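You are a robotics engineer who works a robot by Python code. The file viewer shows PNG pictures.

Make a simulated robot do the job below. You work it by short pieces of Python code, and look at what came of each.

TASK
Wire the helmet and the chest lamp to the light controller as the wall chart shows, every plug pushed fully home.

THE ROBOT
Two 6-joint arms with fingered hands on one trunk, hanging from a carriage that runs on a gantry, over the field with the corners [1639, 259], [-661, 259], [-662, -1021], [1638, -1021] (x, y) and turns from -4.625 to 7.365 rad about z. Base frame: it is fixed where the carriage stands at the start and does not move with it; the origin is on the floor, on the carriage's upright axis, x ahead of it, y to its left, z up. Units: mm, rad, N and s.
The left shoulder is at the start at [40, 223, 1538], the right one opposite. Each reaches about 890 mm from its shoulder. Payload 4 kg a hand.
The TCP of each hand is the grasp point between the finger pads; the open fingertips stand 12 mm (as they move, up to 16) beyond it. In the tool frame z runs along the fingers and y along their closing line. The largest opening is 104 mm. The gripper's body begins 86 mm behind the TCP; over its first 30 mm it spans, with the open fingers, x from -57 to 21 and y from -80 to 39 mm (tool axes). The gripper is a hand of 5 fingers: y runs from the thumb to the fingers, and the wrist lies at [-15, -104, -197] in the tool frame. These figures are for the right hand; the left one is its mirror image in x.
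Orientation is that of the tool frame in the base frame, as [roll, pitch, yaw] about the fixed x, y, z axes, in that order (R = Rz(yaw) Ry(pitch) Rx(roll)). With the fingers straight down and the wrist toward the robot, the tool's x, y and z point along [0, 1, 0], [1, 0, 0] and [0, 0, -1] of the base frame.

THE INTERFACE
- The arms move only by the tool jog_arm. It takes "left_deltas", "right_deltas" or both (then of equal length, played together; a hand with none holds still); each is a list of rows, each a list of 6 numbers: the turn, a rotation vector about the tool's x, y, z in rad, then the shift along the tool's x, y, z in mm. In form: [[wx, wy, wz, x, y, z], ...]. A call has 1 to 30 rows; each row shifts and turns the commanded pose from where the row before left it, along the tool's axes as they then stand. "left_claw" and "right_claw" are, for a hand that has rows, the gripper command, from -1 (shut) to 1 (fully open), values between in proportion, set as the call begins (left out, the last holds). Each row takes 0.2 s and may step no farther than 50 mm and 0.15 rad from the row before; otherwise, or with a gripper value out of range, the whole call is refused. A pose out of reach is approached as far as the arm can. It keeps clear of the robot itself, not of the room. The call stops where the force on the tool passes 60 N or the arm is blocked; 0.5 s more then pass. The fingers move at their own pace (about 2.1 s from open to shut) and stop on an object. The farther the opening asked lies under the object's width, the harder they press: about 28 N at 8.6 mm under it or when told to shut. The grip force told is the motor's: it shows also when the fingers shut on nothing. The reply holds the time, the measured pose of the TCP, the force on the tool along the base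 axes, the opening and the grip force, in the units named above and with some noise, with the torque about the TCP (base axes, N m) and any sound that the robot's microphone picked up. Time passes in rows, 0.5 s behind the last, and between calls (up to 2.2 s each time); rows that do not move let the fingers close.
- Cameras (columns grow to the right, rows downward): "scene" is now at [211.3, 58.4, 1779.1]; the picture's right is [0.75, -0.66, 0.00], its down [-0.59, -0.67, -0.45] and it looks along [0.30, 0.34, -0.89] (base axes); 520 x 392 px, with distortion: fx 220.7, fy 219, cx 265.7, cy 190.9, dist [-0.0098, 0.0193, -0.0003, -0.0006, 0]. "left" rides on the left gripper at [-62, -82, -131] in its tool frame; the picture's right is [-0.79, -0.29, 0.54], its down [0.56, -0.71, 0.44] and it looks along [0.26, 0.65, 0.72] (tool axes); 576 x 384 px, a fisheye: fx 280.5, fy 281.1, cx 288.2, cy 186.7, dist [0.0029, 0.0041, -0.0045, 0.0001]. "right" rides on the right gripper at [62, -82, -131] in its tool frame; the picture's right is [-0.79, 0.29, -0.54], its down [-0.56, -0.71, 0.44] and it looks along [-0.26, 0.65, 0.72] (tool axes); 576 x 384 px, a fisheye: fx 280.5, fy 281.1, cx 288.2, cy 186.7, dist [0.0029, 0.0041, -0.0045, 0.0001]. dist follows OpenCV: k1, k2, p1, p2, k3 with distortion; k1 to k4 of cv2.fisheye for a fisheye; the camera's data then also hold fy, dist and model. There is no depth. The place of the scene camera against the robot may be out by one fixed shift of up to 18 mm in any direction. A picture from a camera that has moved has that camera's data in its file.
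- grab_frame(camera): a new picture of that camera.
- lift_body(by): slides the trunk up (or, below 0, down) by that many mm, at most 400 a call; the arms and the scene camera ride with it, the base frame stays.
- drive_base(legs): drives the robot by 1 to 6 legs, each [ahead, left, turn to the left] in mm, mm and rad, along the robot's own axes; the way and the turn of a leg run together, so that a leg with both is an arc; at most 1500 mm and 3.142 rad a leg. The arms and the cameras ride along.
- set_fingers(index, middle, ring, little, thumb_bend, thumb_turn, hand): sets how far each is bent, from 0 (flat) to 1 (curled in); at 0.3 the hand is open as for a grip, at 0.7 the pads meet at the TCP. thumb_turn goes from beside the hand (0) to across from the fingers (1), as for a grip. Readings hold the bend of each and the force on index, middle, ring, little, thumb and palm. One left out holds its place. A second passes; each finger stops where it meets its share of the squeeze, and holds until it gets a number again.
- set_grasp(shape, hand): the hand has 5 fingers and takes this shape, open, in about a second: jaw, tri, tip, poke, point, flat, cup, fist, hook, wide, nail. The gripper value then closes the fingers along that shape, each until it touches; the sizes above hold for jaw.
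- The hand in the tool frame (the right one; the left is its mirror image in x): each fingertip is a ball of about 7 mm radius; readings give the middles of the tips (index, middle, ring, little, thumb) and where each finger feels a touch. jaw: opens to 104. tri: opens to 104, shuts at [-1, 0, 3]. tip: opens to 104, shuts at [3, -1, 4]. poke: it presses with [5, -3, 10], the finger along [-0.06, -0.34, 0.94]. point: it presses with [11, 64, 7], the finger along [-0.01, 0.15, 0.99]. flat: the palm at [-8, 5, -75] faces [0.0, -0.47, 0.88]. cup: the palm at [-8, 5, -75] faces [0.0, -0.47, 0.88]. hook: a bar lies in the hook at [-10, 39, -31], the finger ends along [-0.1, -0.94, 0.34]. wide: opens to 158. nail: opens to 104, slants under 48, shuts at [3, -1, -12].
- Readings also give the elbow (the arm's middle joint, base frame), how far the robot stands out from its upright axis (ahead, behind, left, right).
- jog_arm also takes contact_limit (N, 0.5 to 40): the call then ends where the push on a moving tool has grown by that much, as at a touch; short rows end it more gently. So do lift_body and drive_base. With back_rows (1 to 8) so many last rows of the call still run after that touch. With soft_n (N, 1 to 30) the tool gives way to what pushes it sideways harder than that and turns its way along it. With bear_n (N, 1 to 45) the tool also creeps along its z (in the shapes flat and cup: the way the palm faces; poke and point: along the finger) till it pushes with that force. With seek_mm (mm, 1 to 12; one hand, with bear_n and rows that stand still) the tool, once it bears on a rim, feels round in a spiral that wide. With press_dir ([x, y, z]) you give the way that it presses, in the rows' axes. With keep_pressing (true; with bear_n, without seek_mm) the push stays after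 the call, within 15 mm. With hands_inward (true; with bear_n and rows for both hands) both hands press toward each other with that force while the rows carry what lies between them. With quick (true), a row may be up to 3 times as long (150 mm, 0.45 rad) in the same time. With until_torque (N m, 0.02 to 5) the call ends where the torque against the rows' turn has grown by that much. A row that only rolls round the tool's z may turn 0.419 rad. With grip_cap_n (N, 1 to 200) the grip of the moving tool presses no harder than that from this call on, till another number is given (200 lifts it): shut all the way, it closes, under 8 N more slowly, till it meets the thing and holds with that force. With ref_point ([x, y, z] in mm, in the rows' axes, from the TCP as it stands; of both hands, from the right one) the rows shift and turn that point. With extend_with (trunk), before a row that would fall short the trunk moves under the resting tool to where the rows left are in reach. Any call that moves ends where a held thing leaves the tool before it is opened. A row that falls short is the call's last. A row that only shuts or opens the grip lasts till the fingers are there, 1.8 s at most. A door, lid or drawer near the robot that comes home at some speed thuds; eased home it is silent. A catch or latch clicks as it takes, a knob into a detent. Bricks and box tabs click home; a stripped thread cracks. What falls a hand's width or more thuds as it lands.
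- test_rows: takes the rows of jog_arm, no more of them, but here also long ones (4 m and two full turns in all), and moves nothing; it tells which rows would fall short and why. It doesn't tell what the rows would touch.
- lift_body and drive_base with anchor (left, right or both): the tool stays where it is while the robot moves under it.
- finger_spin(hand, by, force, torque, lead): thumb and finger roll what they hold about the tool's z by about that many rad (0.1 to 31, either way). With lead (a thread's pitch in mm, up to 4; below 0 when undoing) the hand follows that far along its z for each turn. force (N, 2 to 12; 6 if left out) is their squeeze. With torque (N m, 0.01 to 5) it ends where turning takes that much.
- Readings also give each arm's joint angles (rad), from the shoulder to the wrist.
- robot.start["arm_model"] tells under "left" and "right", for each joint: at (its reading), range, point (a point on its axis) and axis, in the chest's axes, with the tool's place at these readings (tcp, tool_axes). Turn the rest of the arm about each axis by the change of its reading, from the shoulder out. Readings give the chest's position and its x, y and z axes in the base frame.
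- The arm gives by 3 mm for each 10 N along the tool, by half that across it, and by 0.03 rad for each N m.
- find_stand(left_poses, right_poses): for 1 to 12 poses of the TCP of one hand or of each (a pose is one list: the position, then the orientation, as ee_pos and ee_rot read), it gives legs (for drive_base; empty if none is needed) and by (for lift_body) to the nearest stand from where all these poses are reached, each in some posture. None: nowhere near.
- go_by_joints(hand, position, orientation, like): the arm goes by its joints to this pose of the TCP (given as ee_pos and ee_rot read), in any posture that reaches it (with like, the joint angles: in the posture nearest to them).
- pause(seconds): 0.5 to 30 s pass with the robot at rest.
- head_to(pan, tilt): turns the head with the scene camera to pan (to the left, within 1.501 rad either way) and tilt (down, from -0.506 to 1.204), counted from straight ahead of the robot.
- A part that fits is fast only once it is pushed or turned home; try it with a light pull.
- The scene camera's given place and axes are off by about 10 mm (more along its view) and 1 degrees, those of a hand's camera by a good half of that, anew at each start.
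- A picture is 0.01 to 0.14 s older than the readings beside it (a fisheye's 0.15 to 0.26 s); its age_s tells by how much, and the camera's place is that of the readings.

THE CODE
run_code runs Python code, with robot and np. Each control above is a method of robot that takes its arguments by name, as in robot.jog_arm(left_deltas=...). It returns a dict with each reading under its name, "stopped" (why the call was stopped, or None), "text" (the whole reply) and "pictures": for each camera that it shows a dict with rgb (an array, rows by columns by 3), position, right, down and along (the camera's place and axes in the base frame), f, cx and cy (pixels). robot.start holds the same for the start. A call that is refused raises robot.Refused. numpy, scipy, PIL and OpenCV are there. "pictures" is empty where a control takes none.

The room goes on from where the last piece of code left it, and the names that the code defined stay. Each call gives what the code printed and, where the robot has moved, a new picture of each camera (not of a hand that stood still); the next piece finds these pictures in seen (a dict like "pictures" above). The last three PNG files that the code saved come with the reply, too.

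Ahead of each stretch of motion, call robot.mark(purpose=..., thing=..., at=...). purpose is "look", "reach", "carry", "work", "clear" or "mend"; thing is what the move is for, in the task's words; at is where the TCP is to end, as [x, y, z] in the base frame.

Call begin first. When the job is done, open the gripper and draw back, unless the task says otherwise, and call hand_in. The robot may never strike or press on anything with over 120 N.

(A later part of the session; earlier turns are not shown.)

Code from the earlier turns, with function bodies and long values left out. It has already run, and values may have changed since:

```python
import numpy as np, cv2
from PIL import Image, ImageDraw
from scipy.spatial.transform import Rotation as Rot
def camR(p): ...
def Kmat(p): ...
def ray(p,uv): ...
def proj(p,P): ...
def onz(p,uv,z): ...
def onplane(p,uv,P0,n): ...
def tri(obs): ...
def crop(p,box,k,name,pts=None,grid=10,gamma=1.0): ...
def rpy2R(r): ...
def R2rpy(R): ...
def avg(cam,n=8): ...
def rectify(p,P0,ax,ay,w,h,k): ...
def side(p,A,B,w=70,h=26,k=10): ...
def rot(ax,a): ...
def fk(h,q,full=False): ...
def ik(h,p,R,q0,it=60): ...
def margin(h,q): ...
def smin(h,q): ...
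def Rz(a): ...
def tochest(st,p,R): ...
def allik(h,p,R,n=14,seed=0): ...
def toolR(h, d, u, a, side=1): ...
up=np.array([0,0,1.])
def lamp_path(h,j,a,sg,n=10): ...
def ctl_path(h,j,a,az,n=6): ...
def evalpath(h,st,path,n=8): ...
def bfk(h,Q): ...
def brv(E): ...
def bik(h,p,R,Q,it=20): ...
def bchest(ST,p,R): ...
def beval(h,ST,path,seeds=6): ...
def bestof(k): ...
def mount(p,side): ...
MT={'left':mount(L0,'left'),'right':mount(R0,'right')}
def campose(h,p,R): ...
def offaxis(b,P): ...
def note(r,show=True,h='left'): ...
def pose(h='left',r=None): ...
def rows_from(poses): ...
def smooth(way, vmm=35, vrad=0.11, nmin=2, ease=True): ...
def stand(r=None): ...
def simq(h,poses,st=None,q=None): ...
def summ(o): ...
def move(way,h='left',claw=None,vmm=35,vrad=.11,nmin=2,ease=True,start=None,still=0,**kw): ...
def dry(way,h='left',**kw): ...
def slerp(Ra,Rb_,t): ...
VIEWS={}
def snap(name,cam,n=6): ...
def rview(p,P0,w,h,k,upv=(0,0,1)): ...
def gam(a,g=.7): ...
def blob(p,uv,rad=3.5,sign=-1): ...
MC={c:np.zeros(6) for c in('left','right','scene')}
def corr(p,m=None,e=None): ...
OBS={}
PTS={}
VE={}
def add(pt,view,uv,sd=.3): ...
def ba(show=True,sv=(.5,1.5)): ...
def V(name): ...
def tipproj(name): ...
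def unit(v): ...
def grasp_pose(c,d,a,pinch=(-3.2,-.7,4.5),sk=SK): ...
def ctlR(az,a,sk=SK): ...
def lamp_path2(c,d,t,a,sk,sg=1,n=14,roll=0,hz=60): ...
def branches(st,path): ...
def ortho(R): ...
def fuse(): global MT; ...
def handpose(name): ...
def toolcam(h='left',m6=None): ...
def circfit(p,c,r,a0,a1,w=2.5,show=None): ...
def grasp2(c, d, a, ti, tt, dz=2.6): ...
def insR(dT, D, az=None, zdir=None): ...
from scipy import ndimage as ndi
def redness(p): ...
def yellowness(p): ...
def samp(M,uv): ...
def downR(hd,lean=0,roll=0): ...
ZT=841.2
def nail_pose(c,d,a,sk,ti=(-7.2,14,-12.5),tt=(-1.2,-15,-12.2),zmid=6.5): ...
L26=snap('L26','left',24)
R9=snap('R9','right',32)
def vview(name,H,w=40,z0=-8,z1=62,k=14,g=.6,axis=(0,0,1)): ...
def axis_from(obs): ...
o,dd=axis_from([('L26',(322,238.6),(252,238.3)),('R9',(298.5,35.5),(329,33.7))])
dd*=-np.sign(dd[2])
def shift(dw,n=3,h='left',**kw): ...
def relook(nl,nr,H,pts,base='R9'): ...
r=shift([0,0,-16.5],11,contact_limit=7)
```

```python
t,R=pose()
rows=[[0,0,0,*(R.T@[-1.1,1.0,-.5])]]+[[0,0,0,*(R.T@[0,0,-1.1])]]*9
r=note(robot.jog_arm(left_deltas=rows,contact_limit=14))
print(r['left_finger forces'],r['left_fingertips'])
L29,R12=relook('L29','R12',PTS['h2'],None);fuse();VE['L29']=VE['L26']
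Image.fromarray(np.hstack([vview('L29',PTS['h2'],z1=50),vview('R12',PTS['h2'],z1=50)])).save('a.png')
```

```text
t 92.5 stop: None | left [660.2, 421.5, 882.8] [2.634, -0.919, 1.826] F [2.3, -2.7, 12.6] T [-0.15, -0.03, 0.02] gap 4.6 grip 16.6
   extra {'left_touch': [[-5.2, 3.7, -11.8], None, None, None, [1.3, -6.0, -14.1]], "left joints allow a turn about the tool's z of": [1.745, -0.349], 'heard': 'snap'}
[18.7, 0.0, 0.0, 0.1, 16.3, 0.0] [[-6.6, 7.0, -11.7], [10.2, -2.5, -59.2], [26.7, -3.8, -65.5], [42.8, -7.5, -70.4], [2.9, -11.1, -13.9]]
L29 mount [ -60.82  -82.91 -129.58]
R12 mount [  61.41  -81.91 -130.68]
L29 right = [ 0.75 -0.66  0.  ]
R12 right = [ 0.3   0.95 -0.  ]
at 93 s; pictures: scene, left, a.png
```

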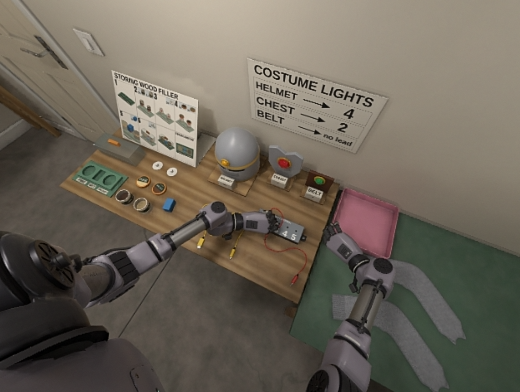

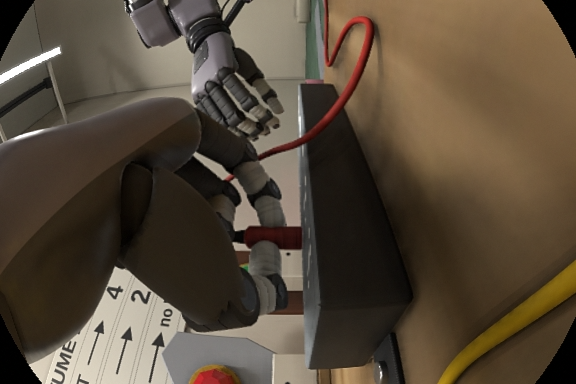

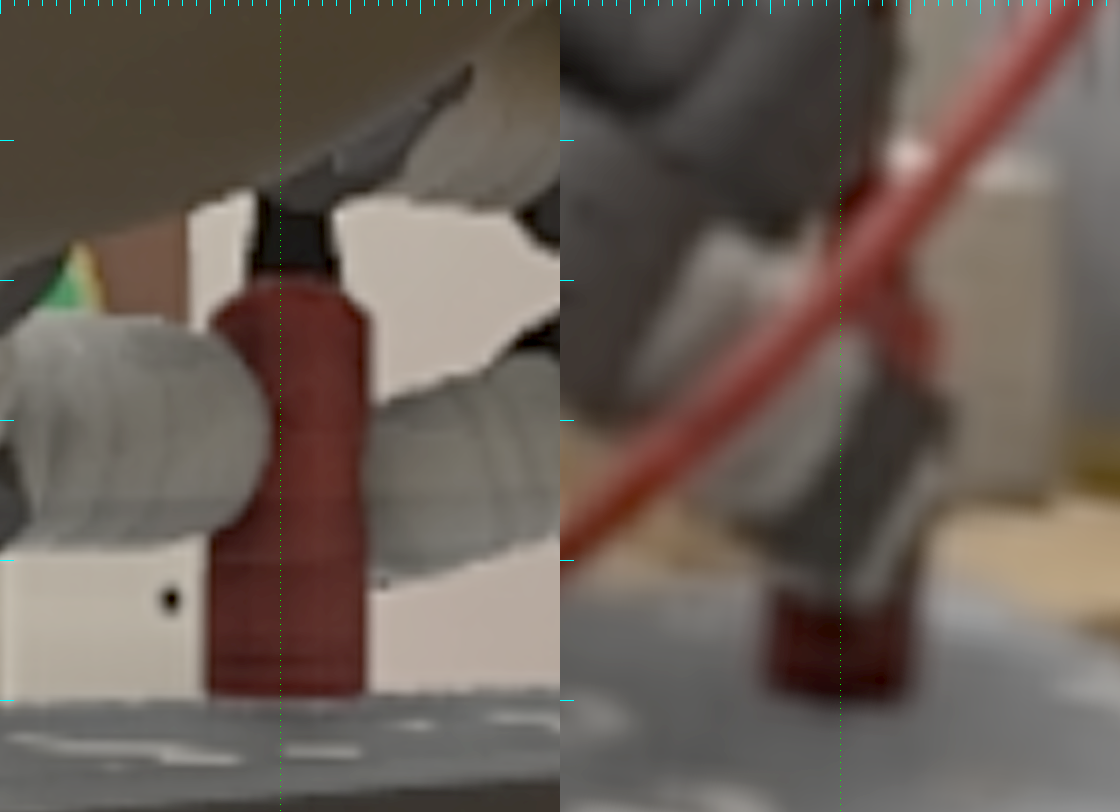

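```python
t,R=pose()
r=note(robot.jog_arm(left_deltas=[[0,0,0,*(R.T@[0,-.2,1.7])]]*3+[[0]*6]*2))
print(r['left_finger forces'])
```

```text
t 93.6 stop: None | left [659.9, 420.6, 884.2] [2.638, -0.919, 1.823] F [1.9, -0.6, 3.6] T [-0.05, -0.05, 0.05] gap 3.8 grip 16.1
   extra {'left_mean force': [2.64, -0.11, 2.58], 'left_touch': [[-4.6, 2.6, -11.1], None, None, None, [0.1, -6.9, -12.6]], 'right_mean force': [0.4, 0.39, -0.33], "left joints allow a turn about the tool's z of": [1.745, -0.524]}
[18.1, 0.1, 0.0, 0.0, 15.8, 0.1]
at 94 s; pictures: scene
```

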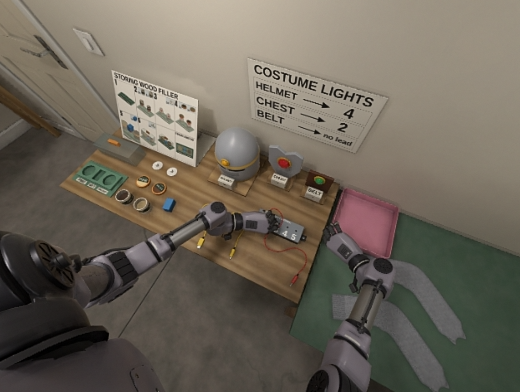

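```python
t,R=pose()
r=note(robot.jog_arm(left_deltas=[[0,0,0,*(R.T@[.4,0,1.15])]]*2+[[0]*6]*3))
L30,R13=relook('L30','R13',PTS['h2'],None);fuse();VE['L30']=VE['L26']
Image.fromarray(np.hstack([vview('L30',PTS['h2'],z1=50),vview('R13',PTS['h2'],z1=50)])).save('a.png')
```

```text
t 94.7 stop: None | left [658.9, 420.3, 885.1] [2.64, -0.92, 1.819] F [0.7, 0.3, -2.4] T [0.06, -0.05, -0.01] gap 3.3 grip 16.4
   extra {'left_mean force': [1.07, 0.47, -1.76], 'left_touch': [[-5.0, 2.7, -11.3], None, None, None, [0.4, -6.7, -13.2]], 'right_mean force': [0.18, 0.05, 0.04], "left joints allow a turn about the tool's z of": [1.745, -0.524]}
L30 mount [ -60.65  -81.94 -129.56]
R13 mount [  61.39  -82.01 -130.69]
L30 right = [ 0.75 -0.66  0.  ]
R13 right = [ 0.3   0.95 -0.  ]
at 95 s; pictures: scene, a.png
```

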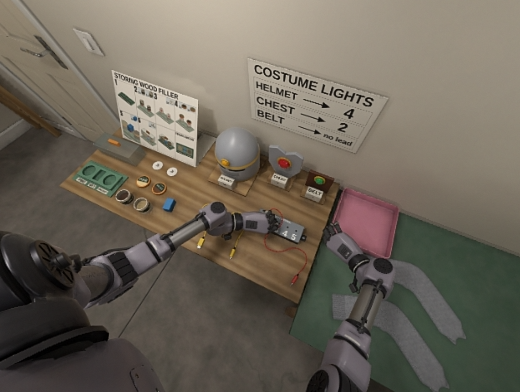

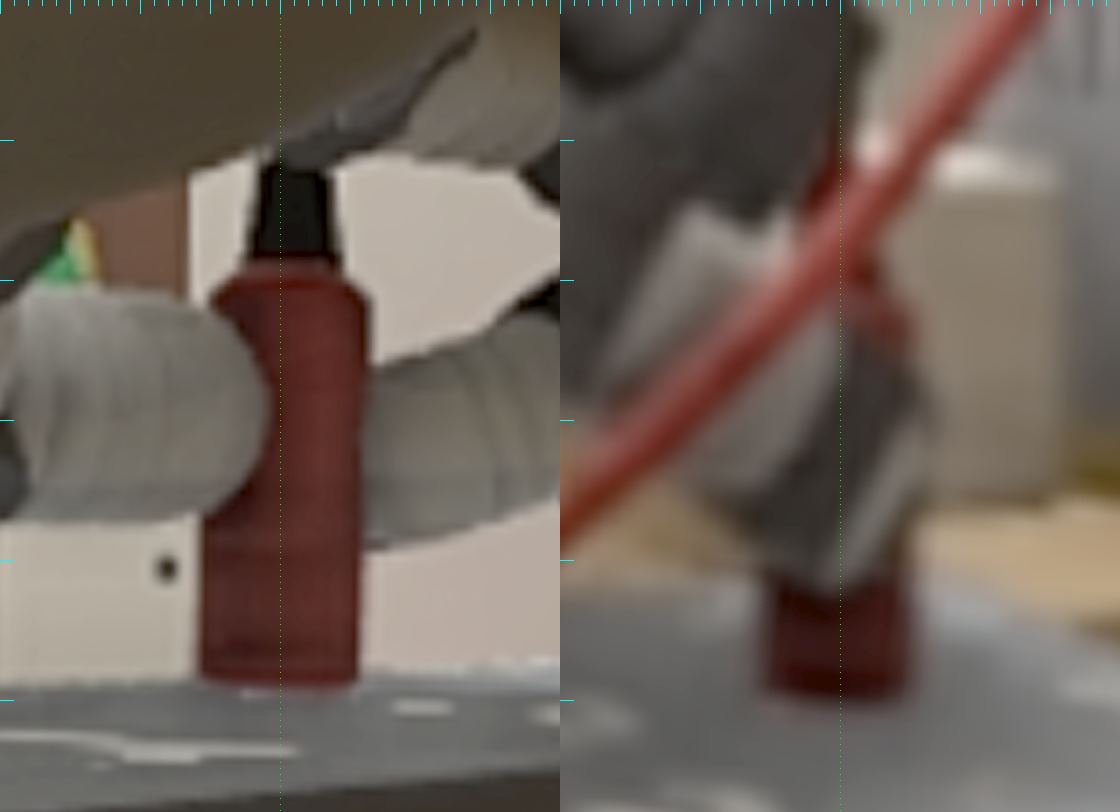

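```python
t,R=pose();st=stand()
dY=PTS['yA_tip']-PTS['yA_rel'];dY[2]=0;dY=unit(dY);AY=PTS['yA_tip'].copy();print(AY,dY)
gp,gR=nail_pose(AY-28.5*dY,dY,.53,np.radians(14));print(gp,R2rpy(gR),'ring',gp+gR@[31.9,18.8,-29.1],'little',gp+gR@[55,19,-64],'midDIP',gp+gR@[10,5,-26])
back=unit([R[0,2],R[1,2],0])
way=[(t-back*22+[0,0,3],R),(t-back*60+[-8,0,22],slerp(R,gR,.08)),(gp+[12,45,80],slerp(R,gR,.65)),(gp+[0,0,26],gR)]
o=simq('left',smooth([(t,R)]+way+[(gp,gR)]));summ(o)
dT0=np.array([-.8,-.29,.53]);tip0=np.array([-24.4,-9,2.7])
for az in(60,70,80,90,100):
    Ri=insR(unit(dT0),[0,0,-1],az);pi=PTS['h4']-Ri@tip0
    o2=simq('left',smooth([(gp,gR),(gp+[0,0,45],gR),(pi+[-25,-70,60],slerp(gR,Ri,.6)),(pi+[0,0,14],Ri),(pi-[0,0,10],Ri)]),q=o[-1][3]);print(az,end=' ');summ(o2)
    print('   cam',pi+Ri@MT['left'][0],'thumb pts',pi+Ri@[0,-30,-14],pi+Ri@[-5,-45,-45],pi+Ri@[-5,-50,-75])
ps=smooth([(t,R)]+way);print(robot.test_rows(left_deltas=rows_from(ps))['text'])
```

```text
[575.5  215.39 846.64] [ 0.11 -0.99  0.  ]
[572.28 241.07 834.92] [-3.01  0.52  1.96] ring [577.68 287.28 842.2 ] little [568.03 323.46 860.89] midDIP [572.03 263.74 851.86]
ok True margin 0.29 sing 0.45 maxdq 0.29 q end [-0.24  0.37  1.56  1.11 -1.33 -0.83]
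60 ok True margin 0.36 sing 0.66 maxdq 0.27 q end [-0.1   0.22  1.42  1.69 -0.75 -2.64]
   cam [603.81 313.74 889.89] thumb pts [697.32 420.34 892.13] [670.83 399.26 900.19] [653.58 378.78 914.6 ]
70 ok True margin 0.41 sing 0.51 maxdq 0.30 q end [-0.16  0.16  1.5   1.64 -0.56 -2.59]
   cam [622.59 294.26 889.89] thumb pts [696.17 415.48 892.13] [673.75 390.12 900.19] [660.31 366.95 914.6 ]
80 ok True margin 0.37 sing 0.37 maxdq 0.32 q end [-0.21  0.08  1.54  1.55 -0.38 -2.54]
   cam [644.48 278.33 889.89] thumb pts [695.89 410.49 892.13] [678.21 381.62 900.19] [669.   356.47 914.6 ]
90 ok True margin 0.27 sing 0.23 maxdq 0.33 q end [-0.23 -0.01  1.57  1.44 -0.21 -2.47]
   cam [668.79 266.45 889.89] thumb pts [696.47 405.53 892.13] [684.08 374.03 900.19] [679.37 347.66 914.6 ]
100 ok True margin 0.16 sing 0.1 maxdq 0.43 q end [-0.23 -0.12  1.56  1.26 -0.04 -2.35]
   cam [694.8  258.98 889.89] thumb pts [697.91 400.75 892.13] [691.17 367.57 900.19] [691.12 340.79 914.6 ]
every row is in reach
left fingertips at the last pose, as now bent (base frame): [[580.0, 245.0, 873.0], [563.0, 279.0, 908.0], [555.0, 295.0, 905.0], [547.0, 310.0, 902.0], [559.0, 246.0, 873.0]]
at 95 s; pictures: scene
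```

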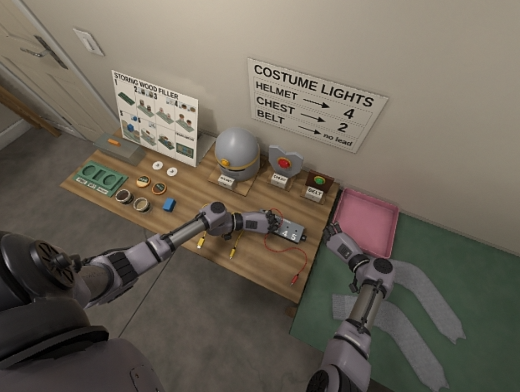

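```python
gp,gR=nail_pose(AY-28.5*dY,dY,.43,np.radians(7))
robot.mark(purpose='clear',thing='red plug in socket 2',at=[float(x) for x in t-back*60+[-8,0,22]])
r=note(robot.jog_arm(left_deltas=[[0,0,0,*(R.T@[0,0,-.8])]]+[[0]*6]*2,left_claw=-.5));print(r['left_finger forces'],r['left_fingertips'])
t,R=pose()
if r['left_finger_gap']>20:
    robot.mark(purpose='reach',thing='yellow lead, round plug',at=[float(x) for x in gp])
    way=[(t-back*22+[0,0,3],R),(t-back*60+[-8,0,22],slerp(R,gR,.08)),(gp+[12,45,80],slerp(R,gR,.65)),(gp+[0,0,26],gR)]
    r=move(way,vmm=18,vrad=.11,claw=-.55);print(r['left_finger forces'],r['left_fingertips'])
L31=snap('L31','left',10);R14=snap('R14','right',16);S6=snap('S6','scene',10)
crop(L31,(200,170,380,330),6,'a.png',gamma=.8,pts=np.vstack([proj(toolcam(),L31['tips'][[0,4]]),proj(V('L31'),[PTS['yA_tip'],PTS['yA_rel']])]))
crop(R14,(200,0,380,130),6,'b.png',gamma=.7)
crop(S6,(190,160,335,300),7,'c.png',gamma=.8)
```

```text
t 96.2 stop: None | left [658.9, 421.9, 885.0] [2.64, -0.92, 1.819] F [-0.2, 0.2, 0.5] T [0.03, 0.02, -0.03] gap 27.5 grip 0.1
   extra {'left_mean force': [-0.27, -0.17, -0.11], 'right_mean force': [-0.21, -0.02, 0.25], "left joints allow a turn about the tool's z of": [1.745, -0.524]}
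[0.0, 0.1, 0.0, 0.1, 0.0, 0.1] [[-8.4, 19.8, -11.5], [10.6, -3.6, -47.3], [26.3, -7.2, -54.3], [42.2, -9.4, -61.5], [0.0, -21.7, -12.9]]
t 100.3 stop: None | left [572.7, 242.5, 860.0] [-3.036, 0.414, 1.838] F [-0.6, 0.3, 0.2] T [-0.04, -0.01, 0.01] gap 22.8 grip 0.1
   extra {"left joints allow a turn about the tool's z of": [1.047, -2.967]}
[0.1, 0.0, 0.0, 0.0, 0.0, 0.0] [[-8.0, 18.5, -11.2], [10.6, -3.6, -47.3], [25.9, -6.4, -56.9], [42.2, -9.4, -61.5], [-0.4, -19.5, -12.9]]
L31 mount [ -63.33  -82.02 -131.27]
R14 mount [  61.95  -81.03 -131.33]
at 100 s; pictures: scene, left, a.png, b.png, c.png
```

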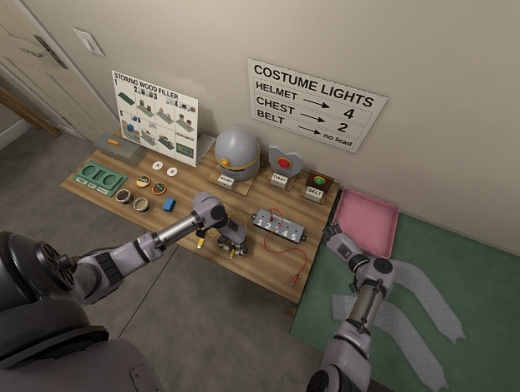

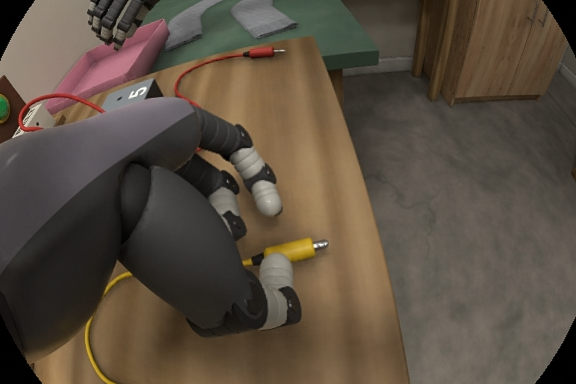

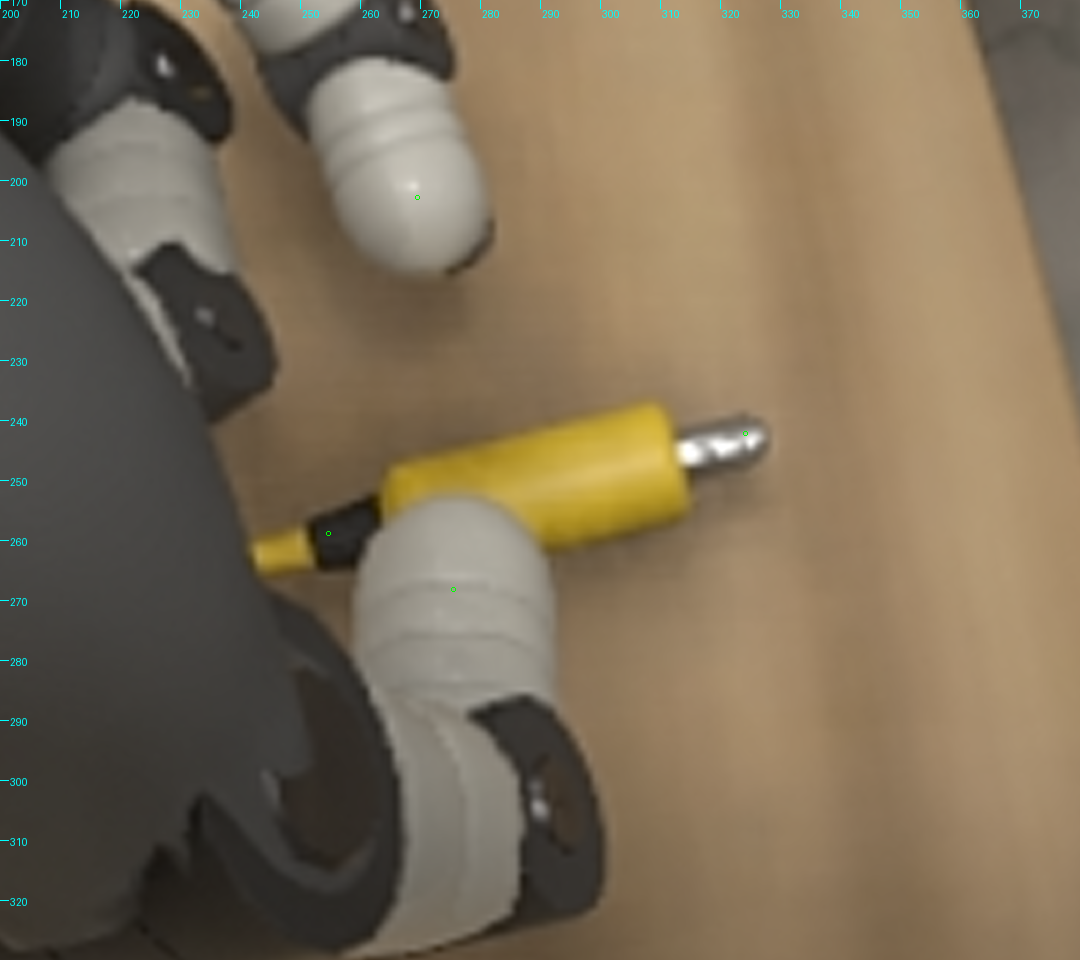

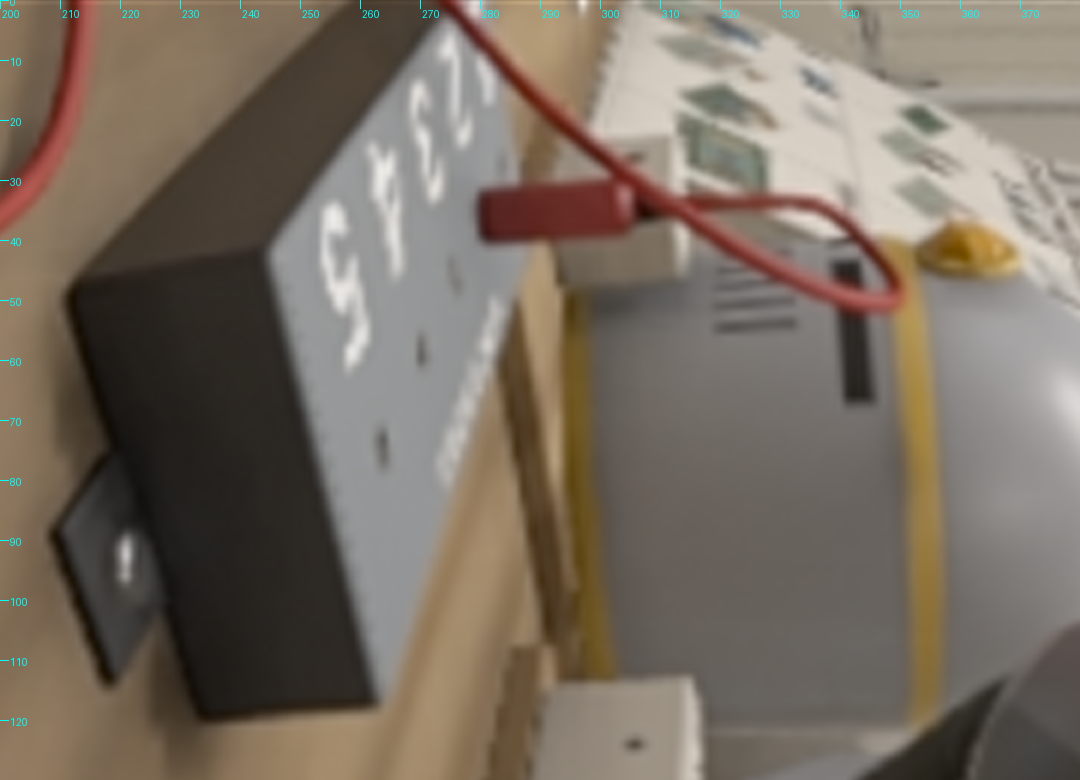

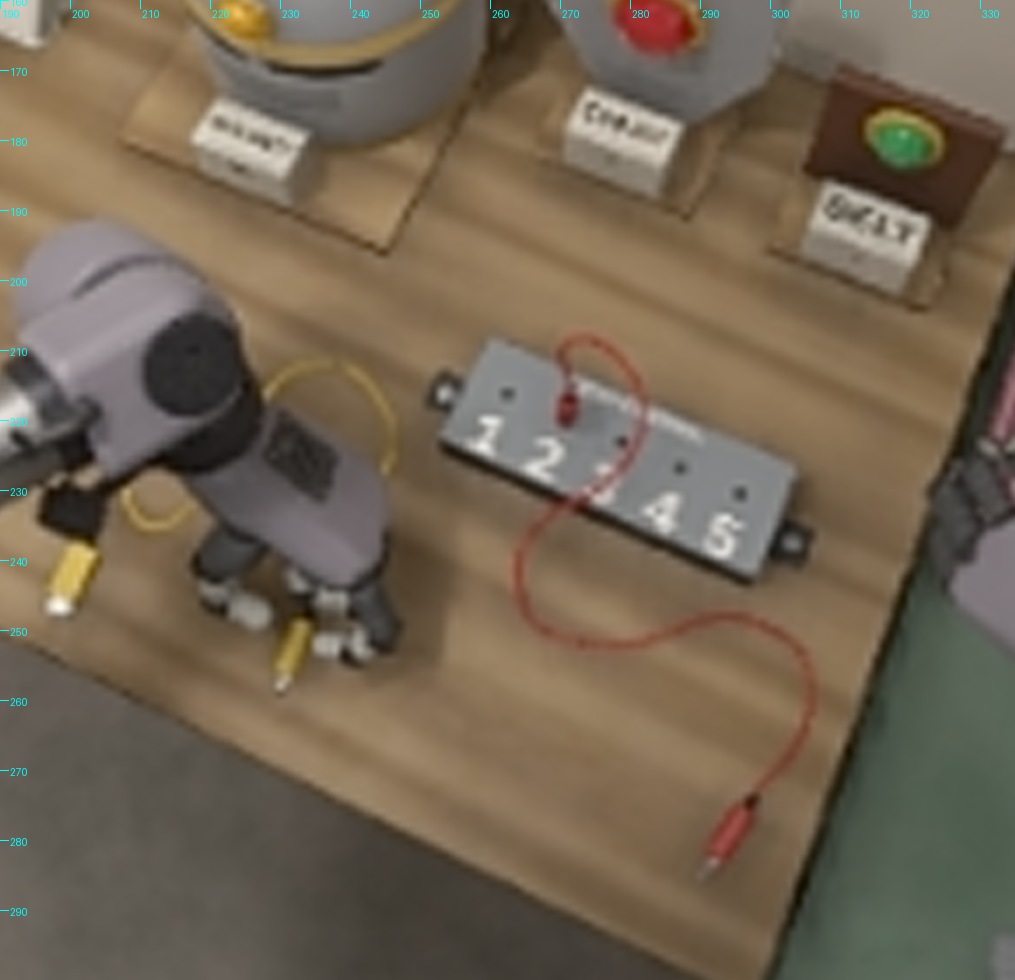

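```python
fuse()
A=onz(V('L31'),(328.3,243),ZT+6);B=onz(V('L31'),(257.5,259.5),ZT+6);d=unit(A-B);print(A,B,d,np.linalg.norm(A-B))
d=unit(d+dY)
gp,gR=nail_pose(A-28.5*d,d,.43,np.radians(7))
ps=smooth([L31['tcp'],(gp+[0,0,7],gR)],7,.04,3,False)+[(gp+[0,0,z],gR) for z in(5,3.5,2,1,0,-1,-2,-3)]
r=note(robot.jog_arm(left_deltas=rows_from(ps),contact_limit=3))
print(r['left_finger forces'],r['left_fingertips']);t,R=pose();tz=t+np.array(r['left_fingertips'])[[0,4]]@R.T;print(tz)
L32=snap('L32','left',10)
crop(L32,(200,170,360,320),6,'a.png',gamma=.8,pts=proj(toolcam(),L32['tips'][[0,4]]))
```

```text
[574.12 214.04 847.2 ] [569.96 257.16 847.2 ] [ 0.1 -1.   0. ] 43.31538615360592
t 103.0 stop: stopped in row 11 (left hand): the force on the tool changed by as much as was asked; the commanded pose now lies on the row's line, as far along as the tool got | left [570.6, 240.5, 836.1] [-3.039, 0.427, 1.828] F [0.6, 0.9, 0.4] T [-0.02, -0.04, 0.03] gap 23.8 grip 0.0
   extra {'left_touch': [[-3.2, 15.2, -5.6], None, None, None, None], "left joints allow a turn about the tool's z of": [1.047, -3.142], 'stopped in row 11 (left hand)': "the force on the tool changed by as much as was asked; the commanded pose now lies on the row's line, as far along as the tool got"}
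[1.1, 0.0, 0.0, 0.1, 0.1, 0.1] [[-8.5, 17.5, -11.3], [10.6, -3.6, -47.3], [25.9, -6.4, -56.9], [42.2, -9.4, -61.5], [-1.3, -19.4, -13.3]]
[[589.53 241.52 848.22]
 [551.95 240.89 850.49]]
L32 mount [ -60.76  -82.04 -131.42]
at 103 s; pictures: scene, left, a.png
```

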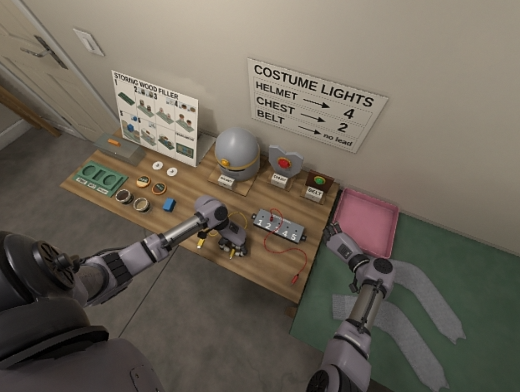

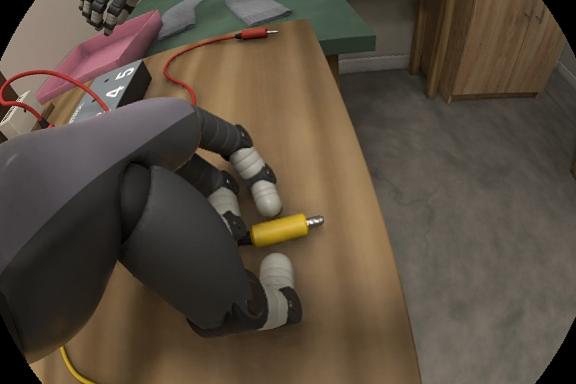

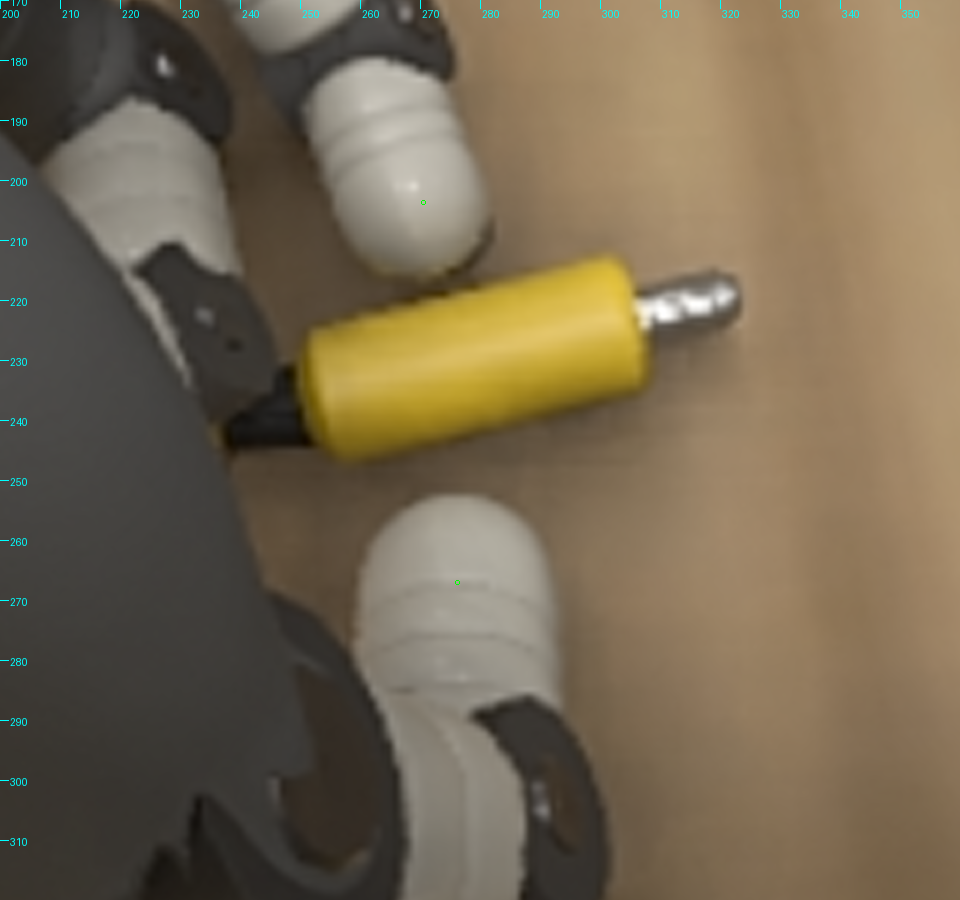

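```python
t,R=pose()
r=note(robot.jog_arm(left_deltas=[[0]*6]*6,left_claw=-1,grip_cap_n=6,bear_n=3,press_dir=(R.T@[0,0,-1]).tolist()))
print(r['left_finger forces'],r['left_fingertips'],r['left_bend']);t,R=pose();print(t+np.array(r['left_fingertips'])[[0,4]]@R.T)
L33=snap('L33','left',10)
crop(L33,(200,170,360,320),6,'a.png',gamma=.8,pts=proj(toolcam(),L33['tips'][[0,4]]))
MR14=ndi.gaussian_filter(redness(R14),.7);VE['R14']=VE['R9'];VE['S6']=VE['S3']
print(proj(V('S6'),[PTS['h1'],PTS['h4'],PTS['h5']]))
for uv in[(270,211),(274,208.5),(279,211),(282,218),(280,225),(275,230),(269,233.5),(264.5,238),(264,245),(269,251),(280,251.7)]:
    zs=np.arange(842,980,.5);Pz=np.array([onz(V('S6'),uv,z) for z in zs]);q=proj(V('R14'),Pz);a=samp(MR14,q)
    print(uv,[Pz[i].round(0).tolist() for i in range(1,len(zs)-1) if a[i]>a[i-1] and a[i]>=a[i+1] and a[i]>.15 and q[i,1]>0])
```

```text
t 105.8 stop: None | left [570.9, 240.5, 835.2] [-3.038, 0.427, 1.829] F [0.3, -0.8, 4.1] T [0.02, -0.02, -0.01] gap 7.6 grip 5.6
   extra {'left_mean force': [-0.39, -1.31, 3.76], 'left_touch': [[-4.9, 3.8, -12.3], None, None, None, [0.8, -8.3, -9.4]], 'right_mean force': [0.17, -0.02, 0.16], "left joints allow a turn about the tool's z of": [1.047, -3.142]}
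[5.1, 0.1, 0.0, 0.0, 7.9, 0.0] [[-7.0, 7.6, -12.0], [10.0, -1.8, -58.2], [27.3, -4.4, -65.7], [43.2, -6.5, -69.9], [-1.0, -12.8, -13.9]] [0.75, 1.0, 1.0, 1.0, 0.5, 1.0]
[[579.86 241.05 848.25]
 [558.61 242.8  849.4 ]]
L33 mount [ -61.5   -82.16 -130.89]
[[262.7  216.24]
 [287.23 226.92]
 [295.66 230.58]]
(270, 211) [[643.0, 426.0, 917.0], [646.0, 419.0, 938.0]]
(274, 208.5) [[656.0, 434.0, 939.0], [657.0, 430.0, 948.0]]
(279, 211) []
(282, 218) [[696.0, 415.0, 930.0], [697.0, 410.0, 943.0]]
(280, 225) [[698.0, 400.0, 892.0], [698.0, 398.0, 896.0], [698.0, 397.0, 899.0], [699.0, 395.0, 905.0]]
(275, 230) [[688.0, 375.0, 886.0]]
(269, 233.5) []
(264.5, 238) []
(264, 245) []
(269, 251) []
(280, 251.7) []
at 106 s; pictures: scene, left, a.png
```

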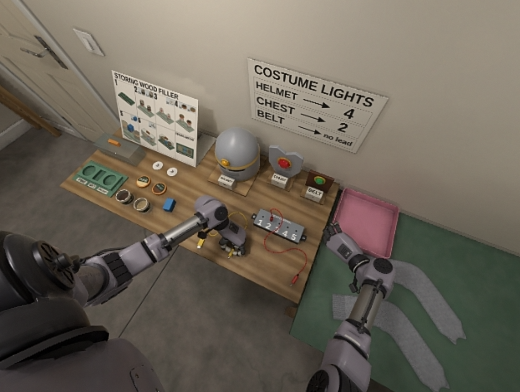

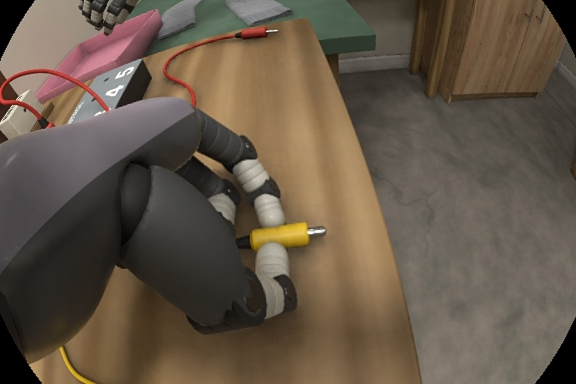

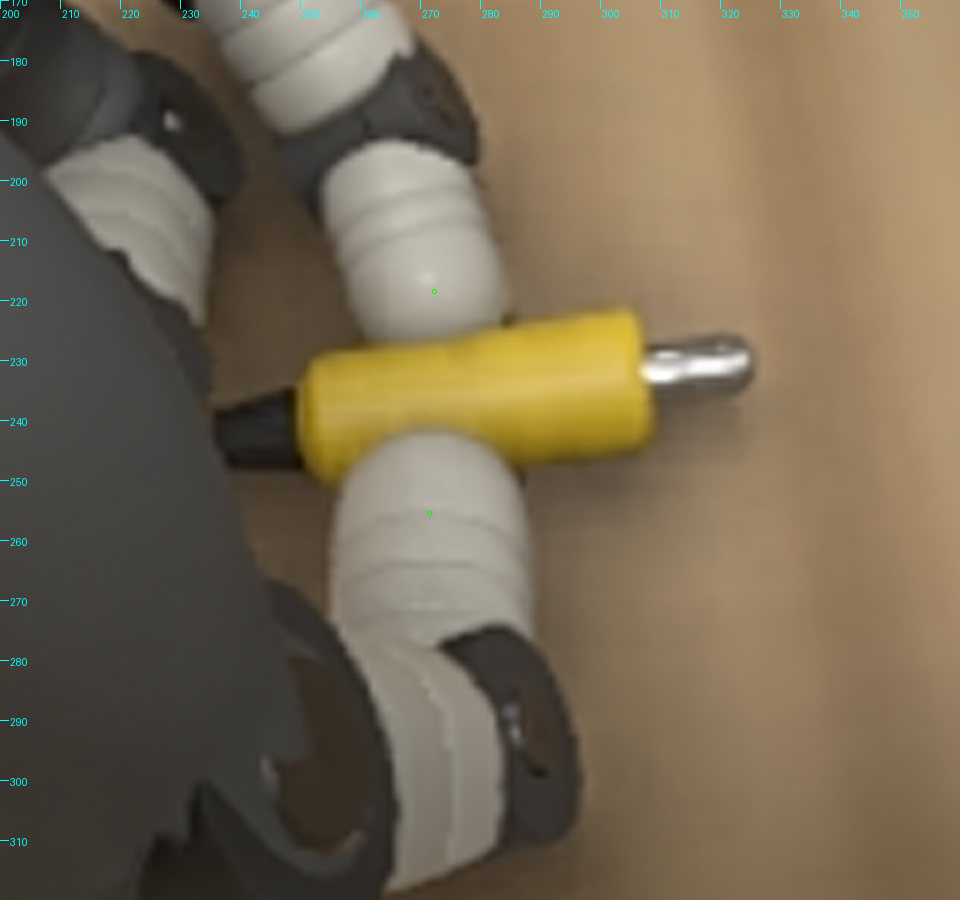

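```python
t,R=pose();ti=np.array([-7,7.6,-12]);tt=np.array([0,-12.8,-13.7]);mid=(ti+tt)/2
ax=R@unit([-7.8,21.2,2.0]);sg=1 if (rot(ax,.1)@R@[-.88,-.23,.42])[2]>(R@[-.88,-.23,.42])[2] else -1
pv=t+R@mid-[0,0,3]
rock=[(pv+rot(ax,sg*a_)@(t-pv),rot(ax,sg*a_)@R) for a_ in(0,.03,.06,.09,.115)]
t1,R1=rock[-1];print(R2rpy(R1),'ring',t1+R1@[31.9,18.8,-29.1])
dT=unit([-.8,-.29,.53]);tipT=np.array([-24.4,-9,2.7])
Ri=insR(dT,[0,0,-1],75);pi=PTS['h4']-Ri@tipT
way=[(t1+[0,0,16],R1),(t1+[3,3,48],slerp(R1,Ri,.08)),(pi+[-50,-105,72],slerp(R1,Ri,.55)),(pi+[20,-22,55],slerp(R1,Ri,.95)),(pi+[14,-2,27],Ri),(pi+[0,0,13],Ri)]
ps=smooth([(t1,R1)]+way,18,.1);summ(simq('left',ps));print(len(ps))
robot.mark(purpose='carry',thing='yellow lead, round plug to socket 4',at=[float(x) for x in pi+[0,0,13]])
r=note(robot.jog_arm(left_deltas=rows_from(rock),grip_cap_n=16));print(r['left_finger forces'])
L34=snap('L34','left',8)
crop(L34,(200,170,360,320),5,'c.png',gamma=.8)
if r['left_finger forces'][0]>3:
    r=move(way,start=(t1,R1),vmm=18,vrad=.1);print(r['left_finger forces'],r['left_fingertips'],pi+[0,0,13])
L35,R15=relook('L35','R15',PTS['h4'],None);fuse()
crop(L35,(230,150,420,340),5,'b.png',gamma=.7,pts=proj(V('L35'),[PTS[k] for k in('h2','h3','h4','h5','belt')]))
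Image.fromarray(np.hstack([vview('L35',PTS['h4']),vview('R15',PTS['h4'])])).save('a.png')
```

```text
[-2.99  0.53  1.86] ring [581.47 284.79 841.52]
ok True margin 0.34 sing 0.48 maxdq 0.19 q end [-0.22  0.1   1.63  1.44 -0.47 -2.4 ]
24
t 107.0 stop: None | left [569.0, 239.0, 836.1] [-2.987, 0.525, 1.855] F [-0.1, -0.1, 3.5] T [0.04, 0.02, -0.04] gap 6.2 grip 15.7
   extra {'left_touch': [[-4.9, 3.0, -9.8], None, None, None, [-2.1, -7.5, -9.8]], "left joints allow a turn about the tool's z of": [1.047, -3.142]}
[14.0, 0.1, 0.0, 0.1, 16.5, 0.1]
L34 mount [ -60.29  -81.02 -130.98]
t 112.1 stop: None | left [726.5, 421.9, 907.2] [2.634, -0.928, 1.917] F [-0.9, 0.4, 0.0] T [0.02, 0.03, 0.0] gap 3.1 grip 7.4
   extra {'left_touch': [[-5.0, 3.2, -10.1], None, None, None, [-0.2, -8.5, -9.3]], "left joints allow a turn about the tool's z of": [1.396, -0.175]}
[7.7, 0.0, 0.0, 0.0, 6.9, 0.1] [[-5.9, 7.4, -11.3], [10.3, -1.8, -58.9], [27.5, -4.6, -65.6], [42.7, -6.9, -70.8], [1.2, -13.0, -12.7]] [727.64 422.39 906.4 ]
L35 mount [ -62.26  -81.79 -129.74]
R15 mount [  61.95  -81.03 -131.33]
L35 right = [ 0.8 -0.6  0. ]
R15 right = [ 0.37  0.93 -0.  ]
at 112 s; pictures: scene, left, c.png, b.png, a.png
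```

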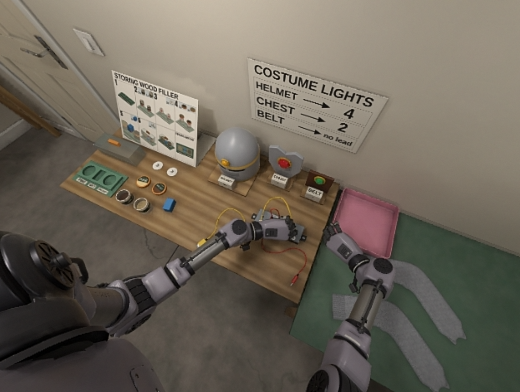

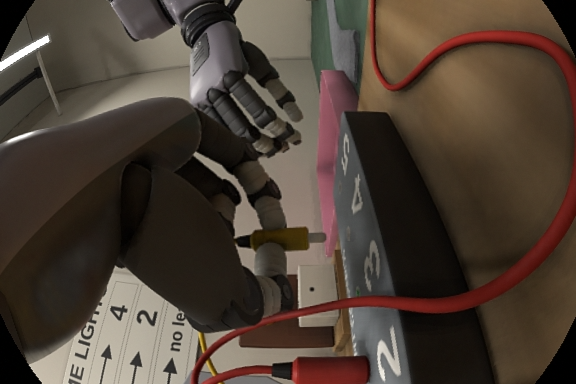

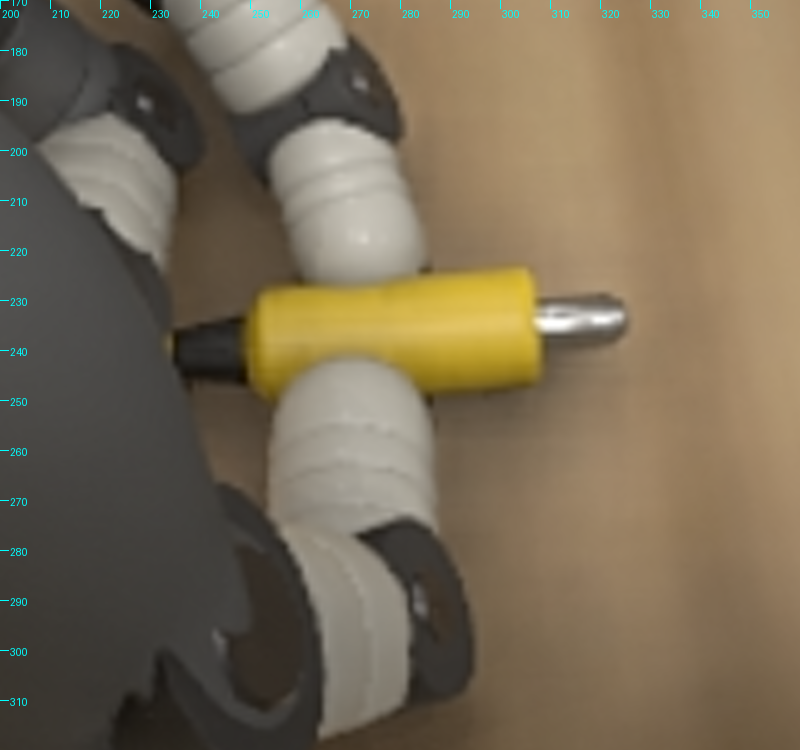

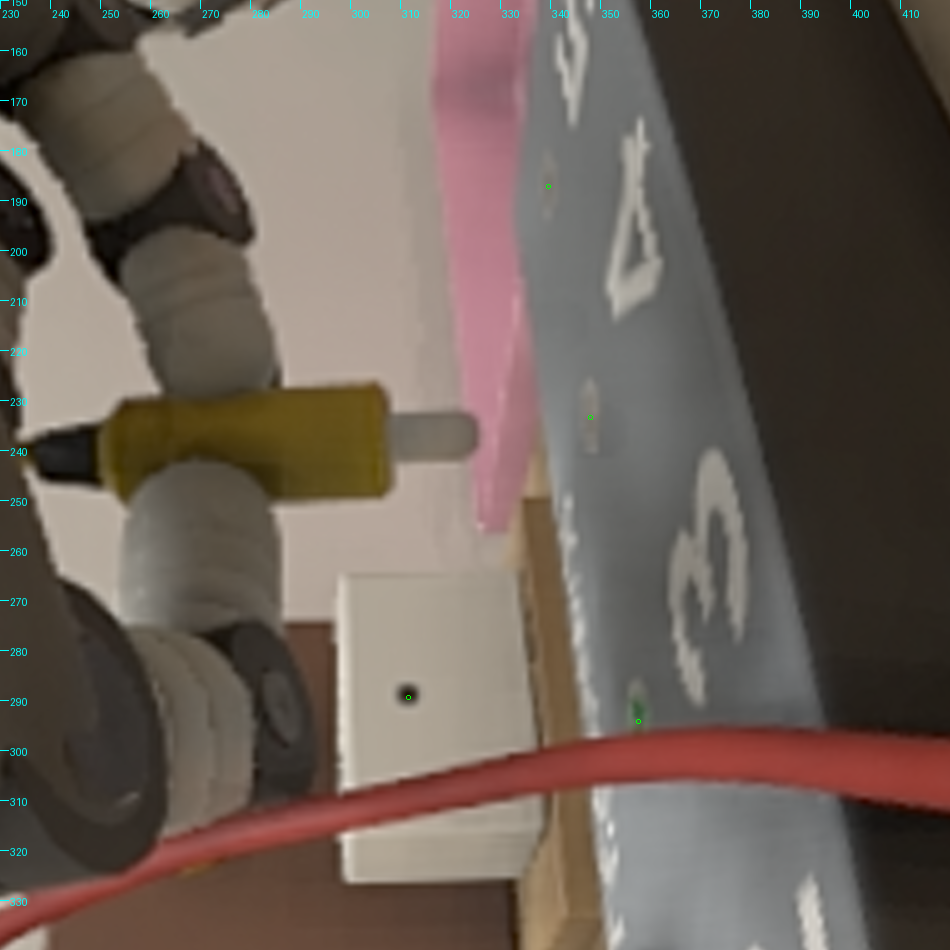

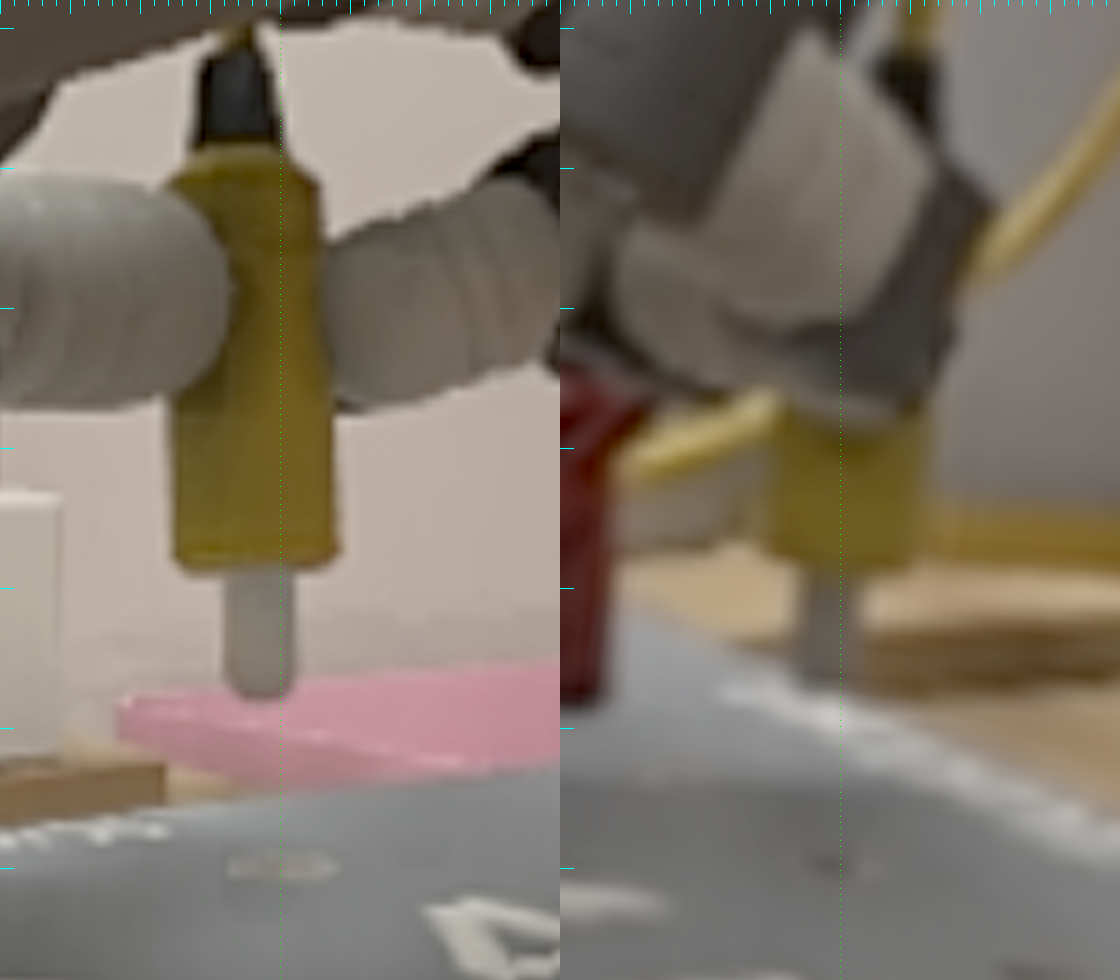

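```python
t,R=L35['tcp'];tipW=PTS['h4']+[-1.97,-.13,12.2];T=np.array([.046,.126,0])
Rc_=Rot.from_rotvec(np.cross(unit(T+up),up)*.7).as_matrix()
t2=PTS['h4']+[0,0,3.5]+Rc_@(t-tipW);R2_=Rc_@R
summ(simq('left',smooth([(t,R),(t2,R2_),(t2-[0,0,14],R2_)])));print('cam home',t2-[0,0,14]+R2_@MT['left'][0])
robot.mark(purpose='work',thing='yellow plug into controller socket 4',at=[float(x) for x in t2-[0,0,14]])
r=move([(t2,R2_)],start=(t,R),vmm=3,vrad=.03,ease=False);print(r['left_finger forces'],r['left_joint angles'])
L36,R16=relook('L36','R16',PTS['h4'],None);fuse()
Image.fromarray(np.hstack([vview('L36',PTS['h4'],z1=54),vview('R16',PTS['h4'],z1=54)])).save('a.png')
```

```text
ok True margin 0.06 sing 0.41 maxdq 0.21 q end [-0.18  0.16  1.44  1.97 -0.49 -2.94]
cam home [633.98 284.44 865.47]
t 113.1 stop: None | left [728.6, 420.4, 898.5] [2.532, -0.995, 2.001] F [0.4, -0.1, 1.6] T [0.01, 0.03, 0.03] gap 3.0 grip 7.5
   extra {'left_touch': [[-5.0, 2.6, -9.7], None, None, None, [-0.3, -7.7, -9.0]], "left joints allow a turn about the tool's z of": [1.396, -0.175]}
[7.8, 0.1, 0.0, 0.0, 6.9, 0.1] [-0.206, 0.148, 0.0, 1.522, 1.843, -0.469, -2.813]
L36 mount [ -60.29  -81.94 -131.52]
R16 mount [  61.95  -81.03 -131.33]
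L36 right = [ 0.81 -0.59  0.  ]
R16 right = [ 0.37  0.93 -0.  ]
at 113 s; pictures: scene, left, a.png
```

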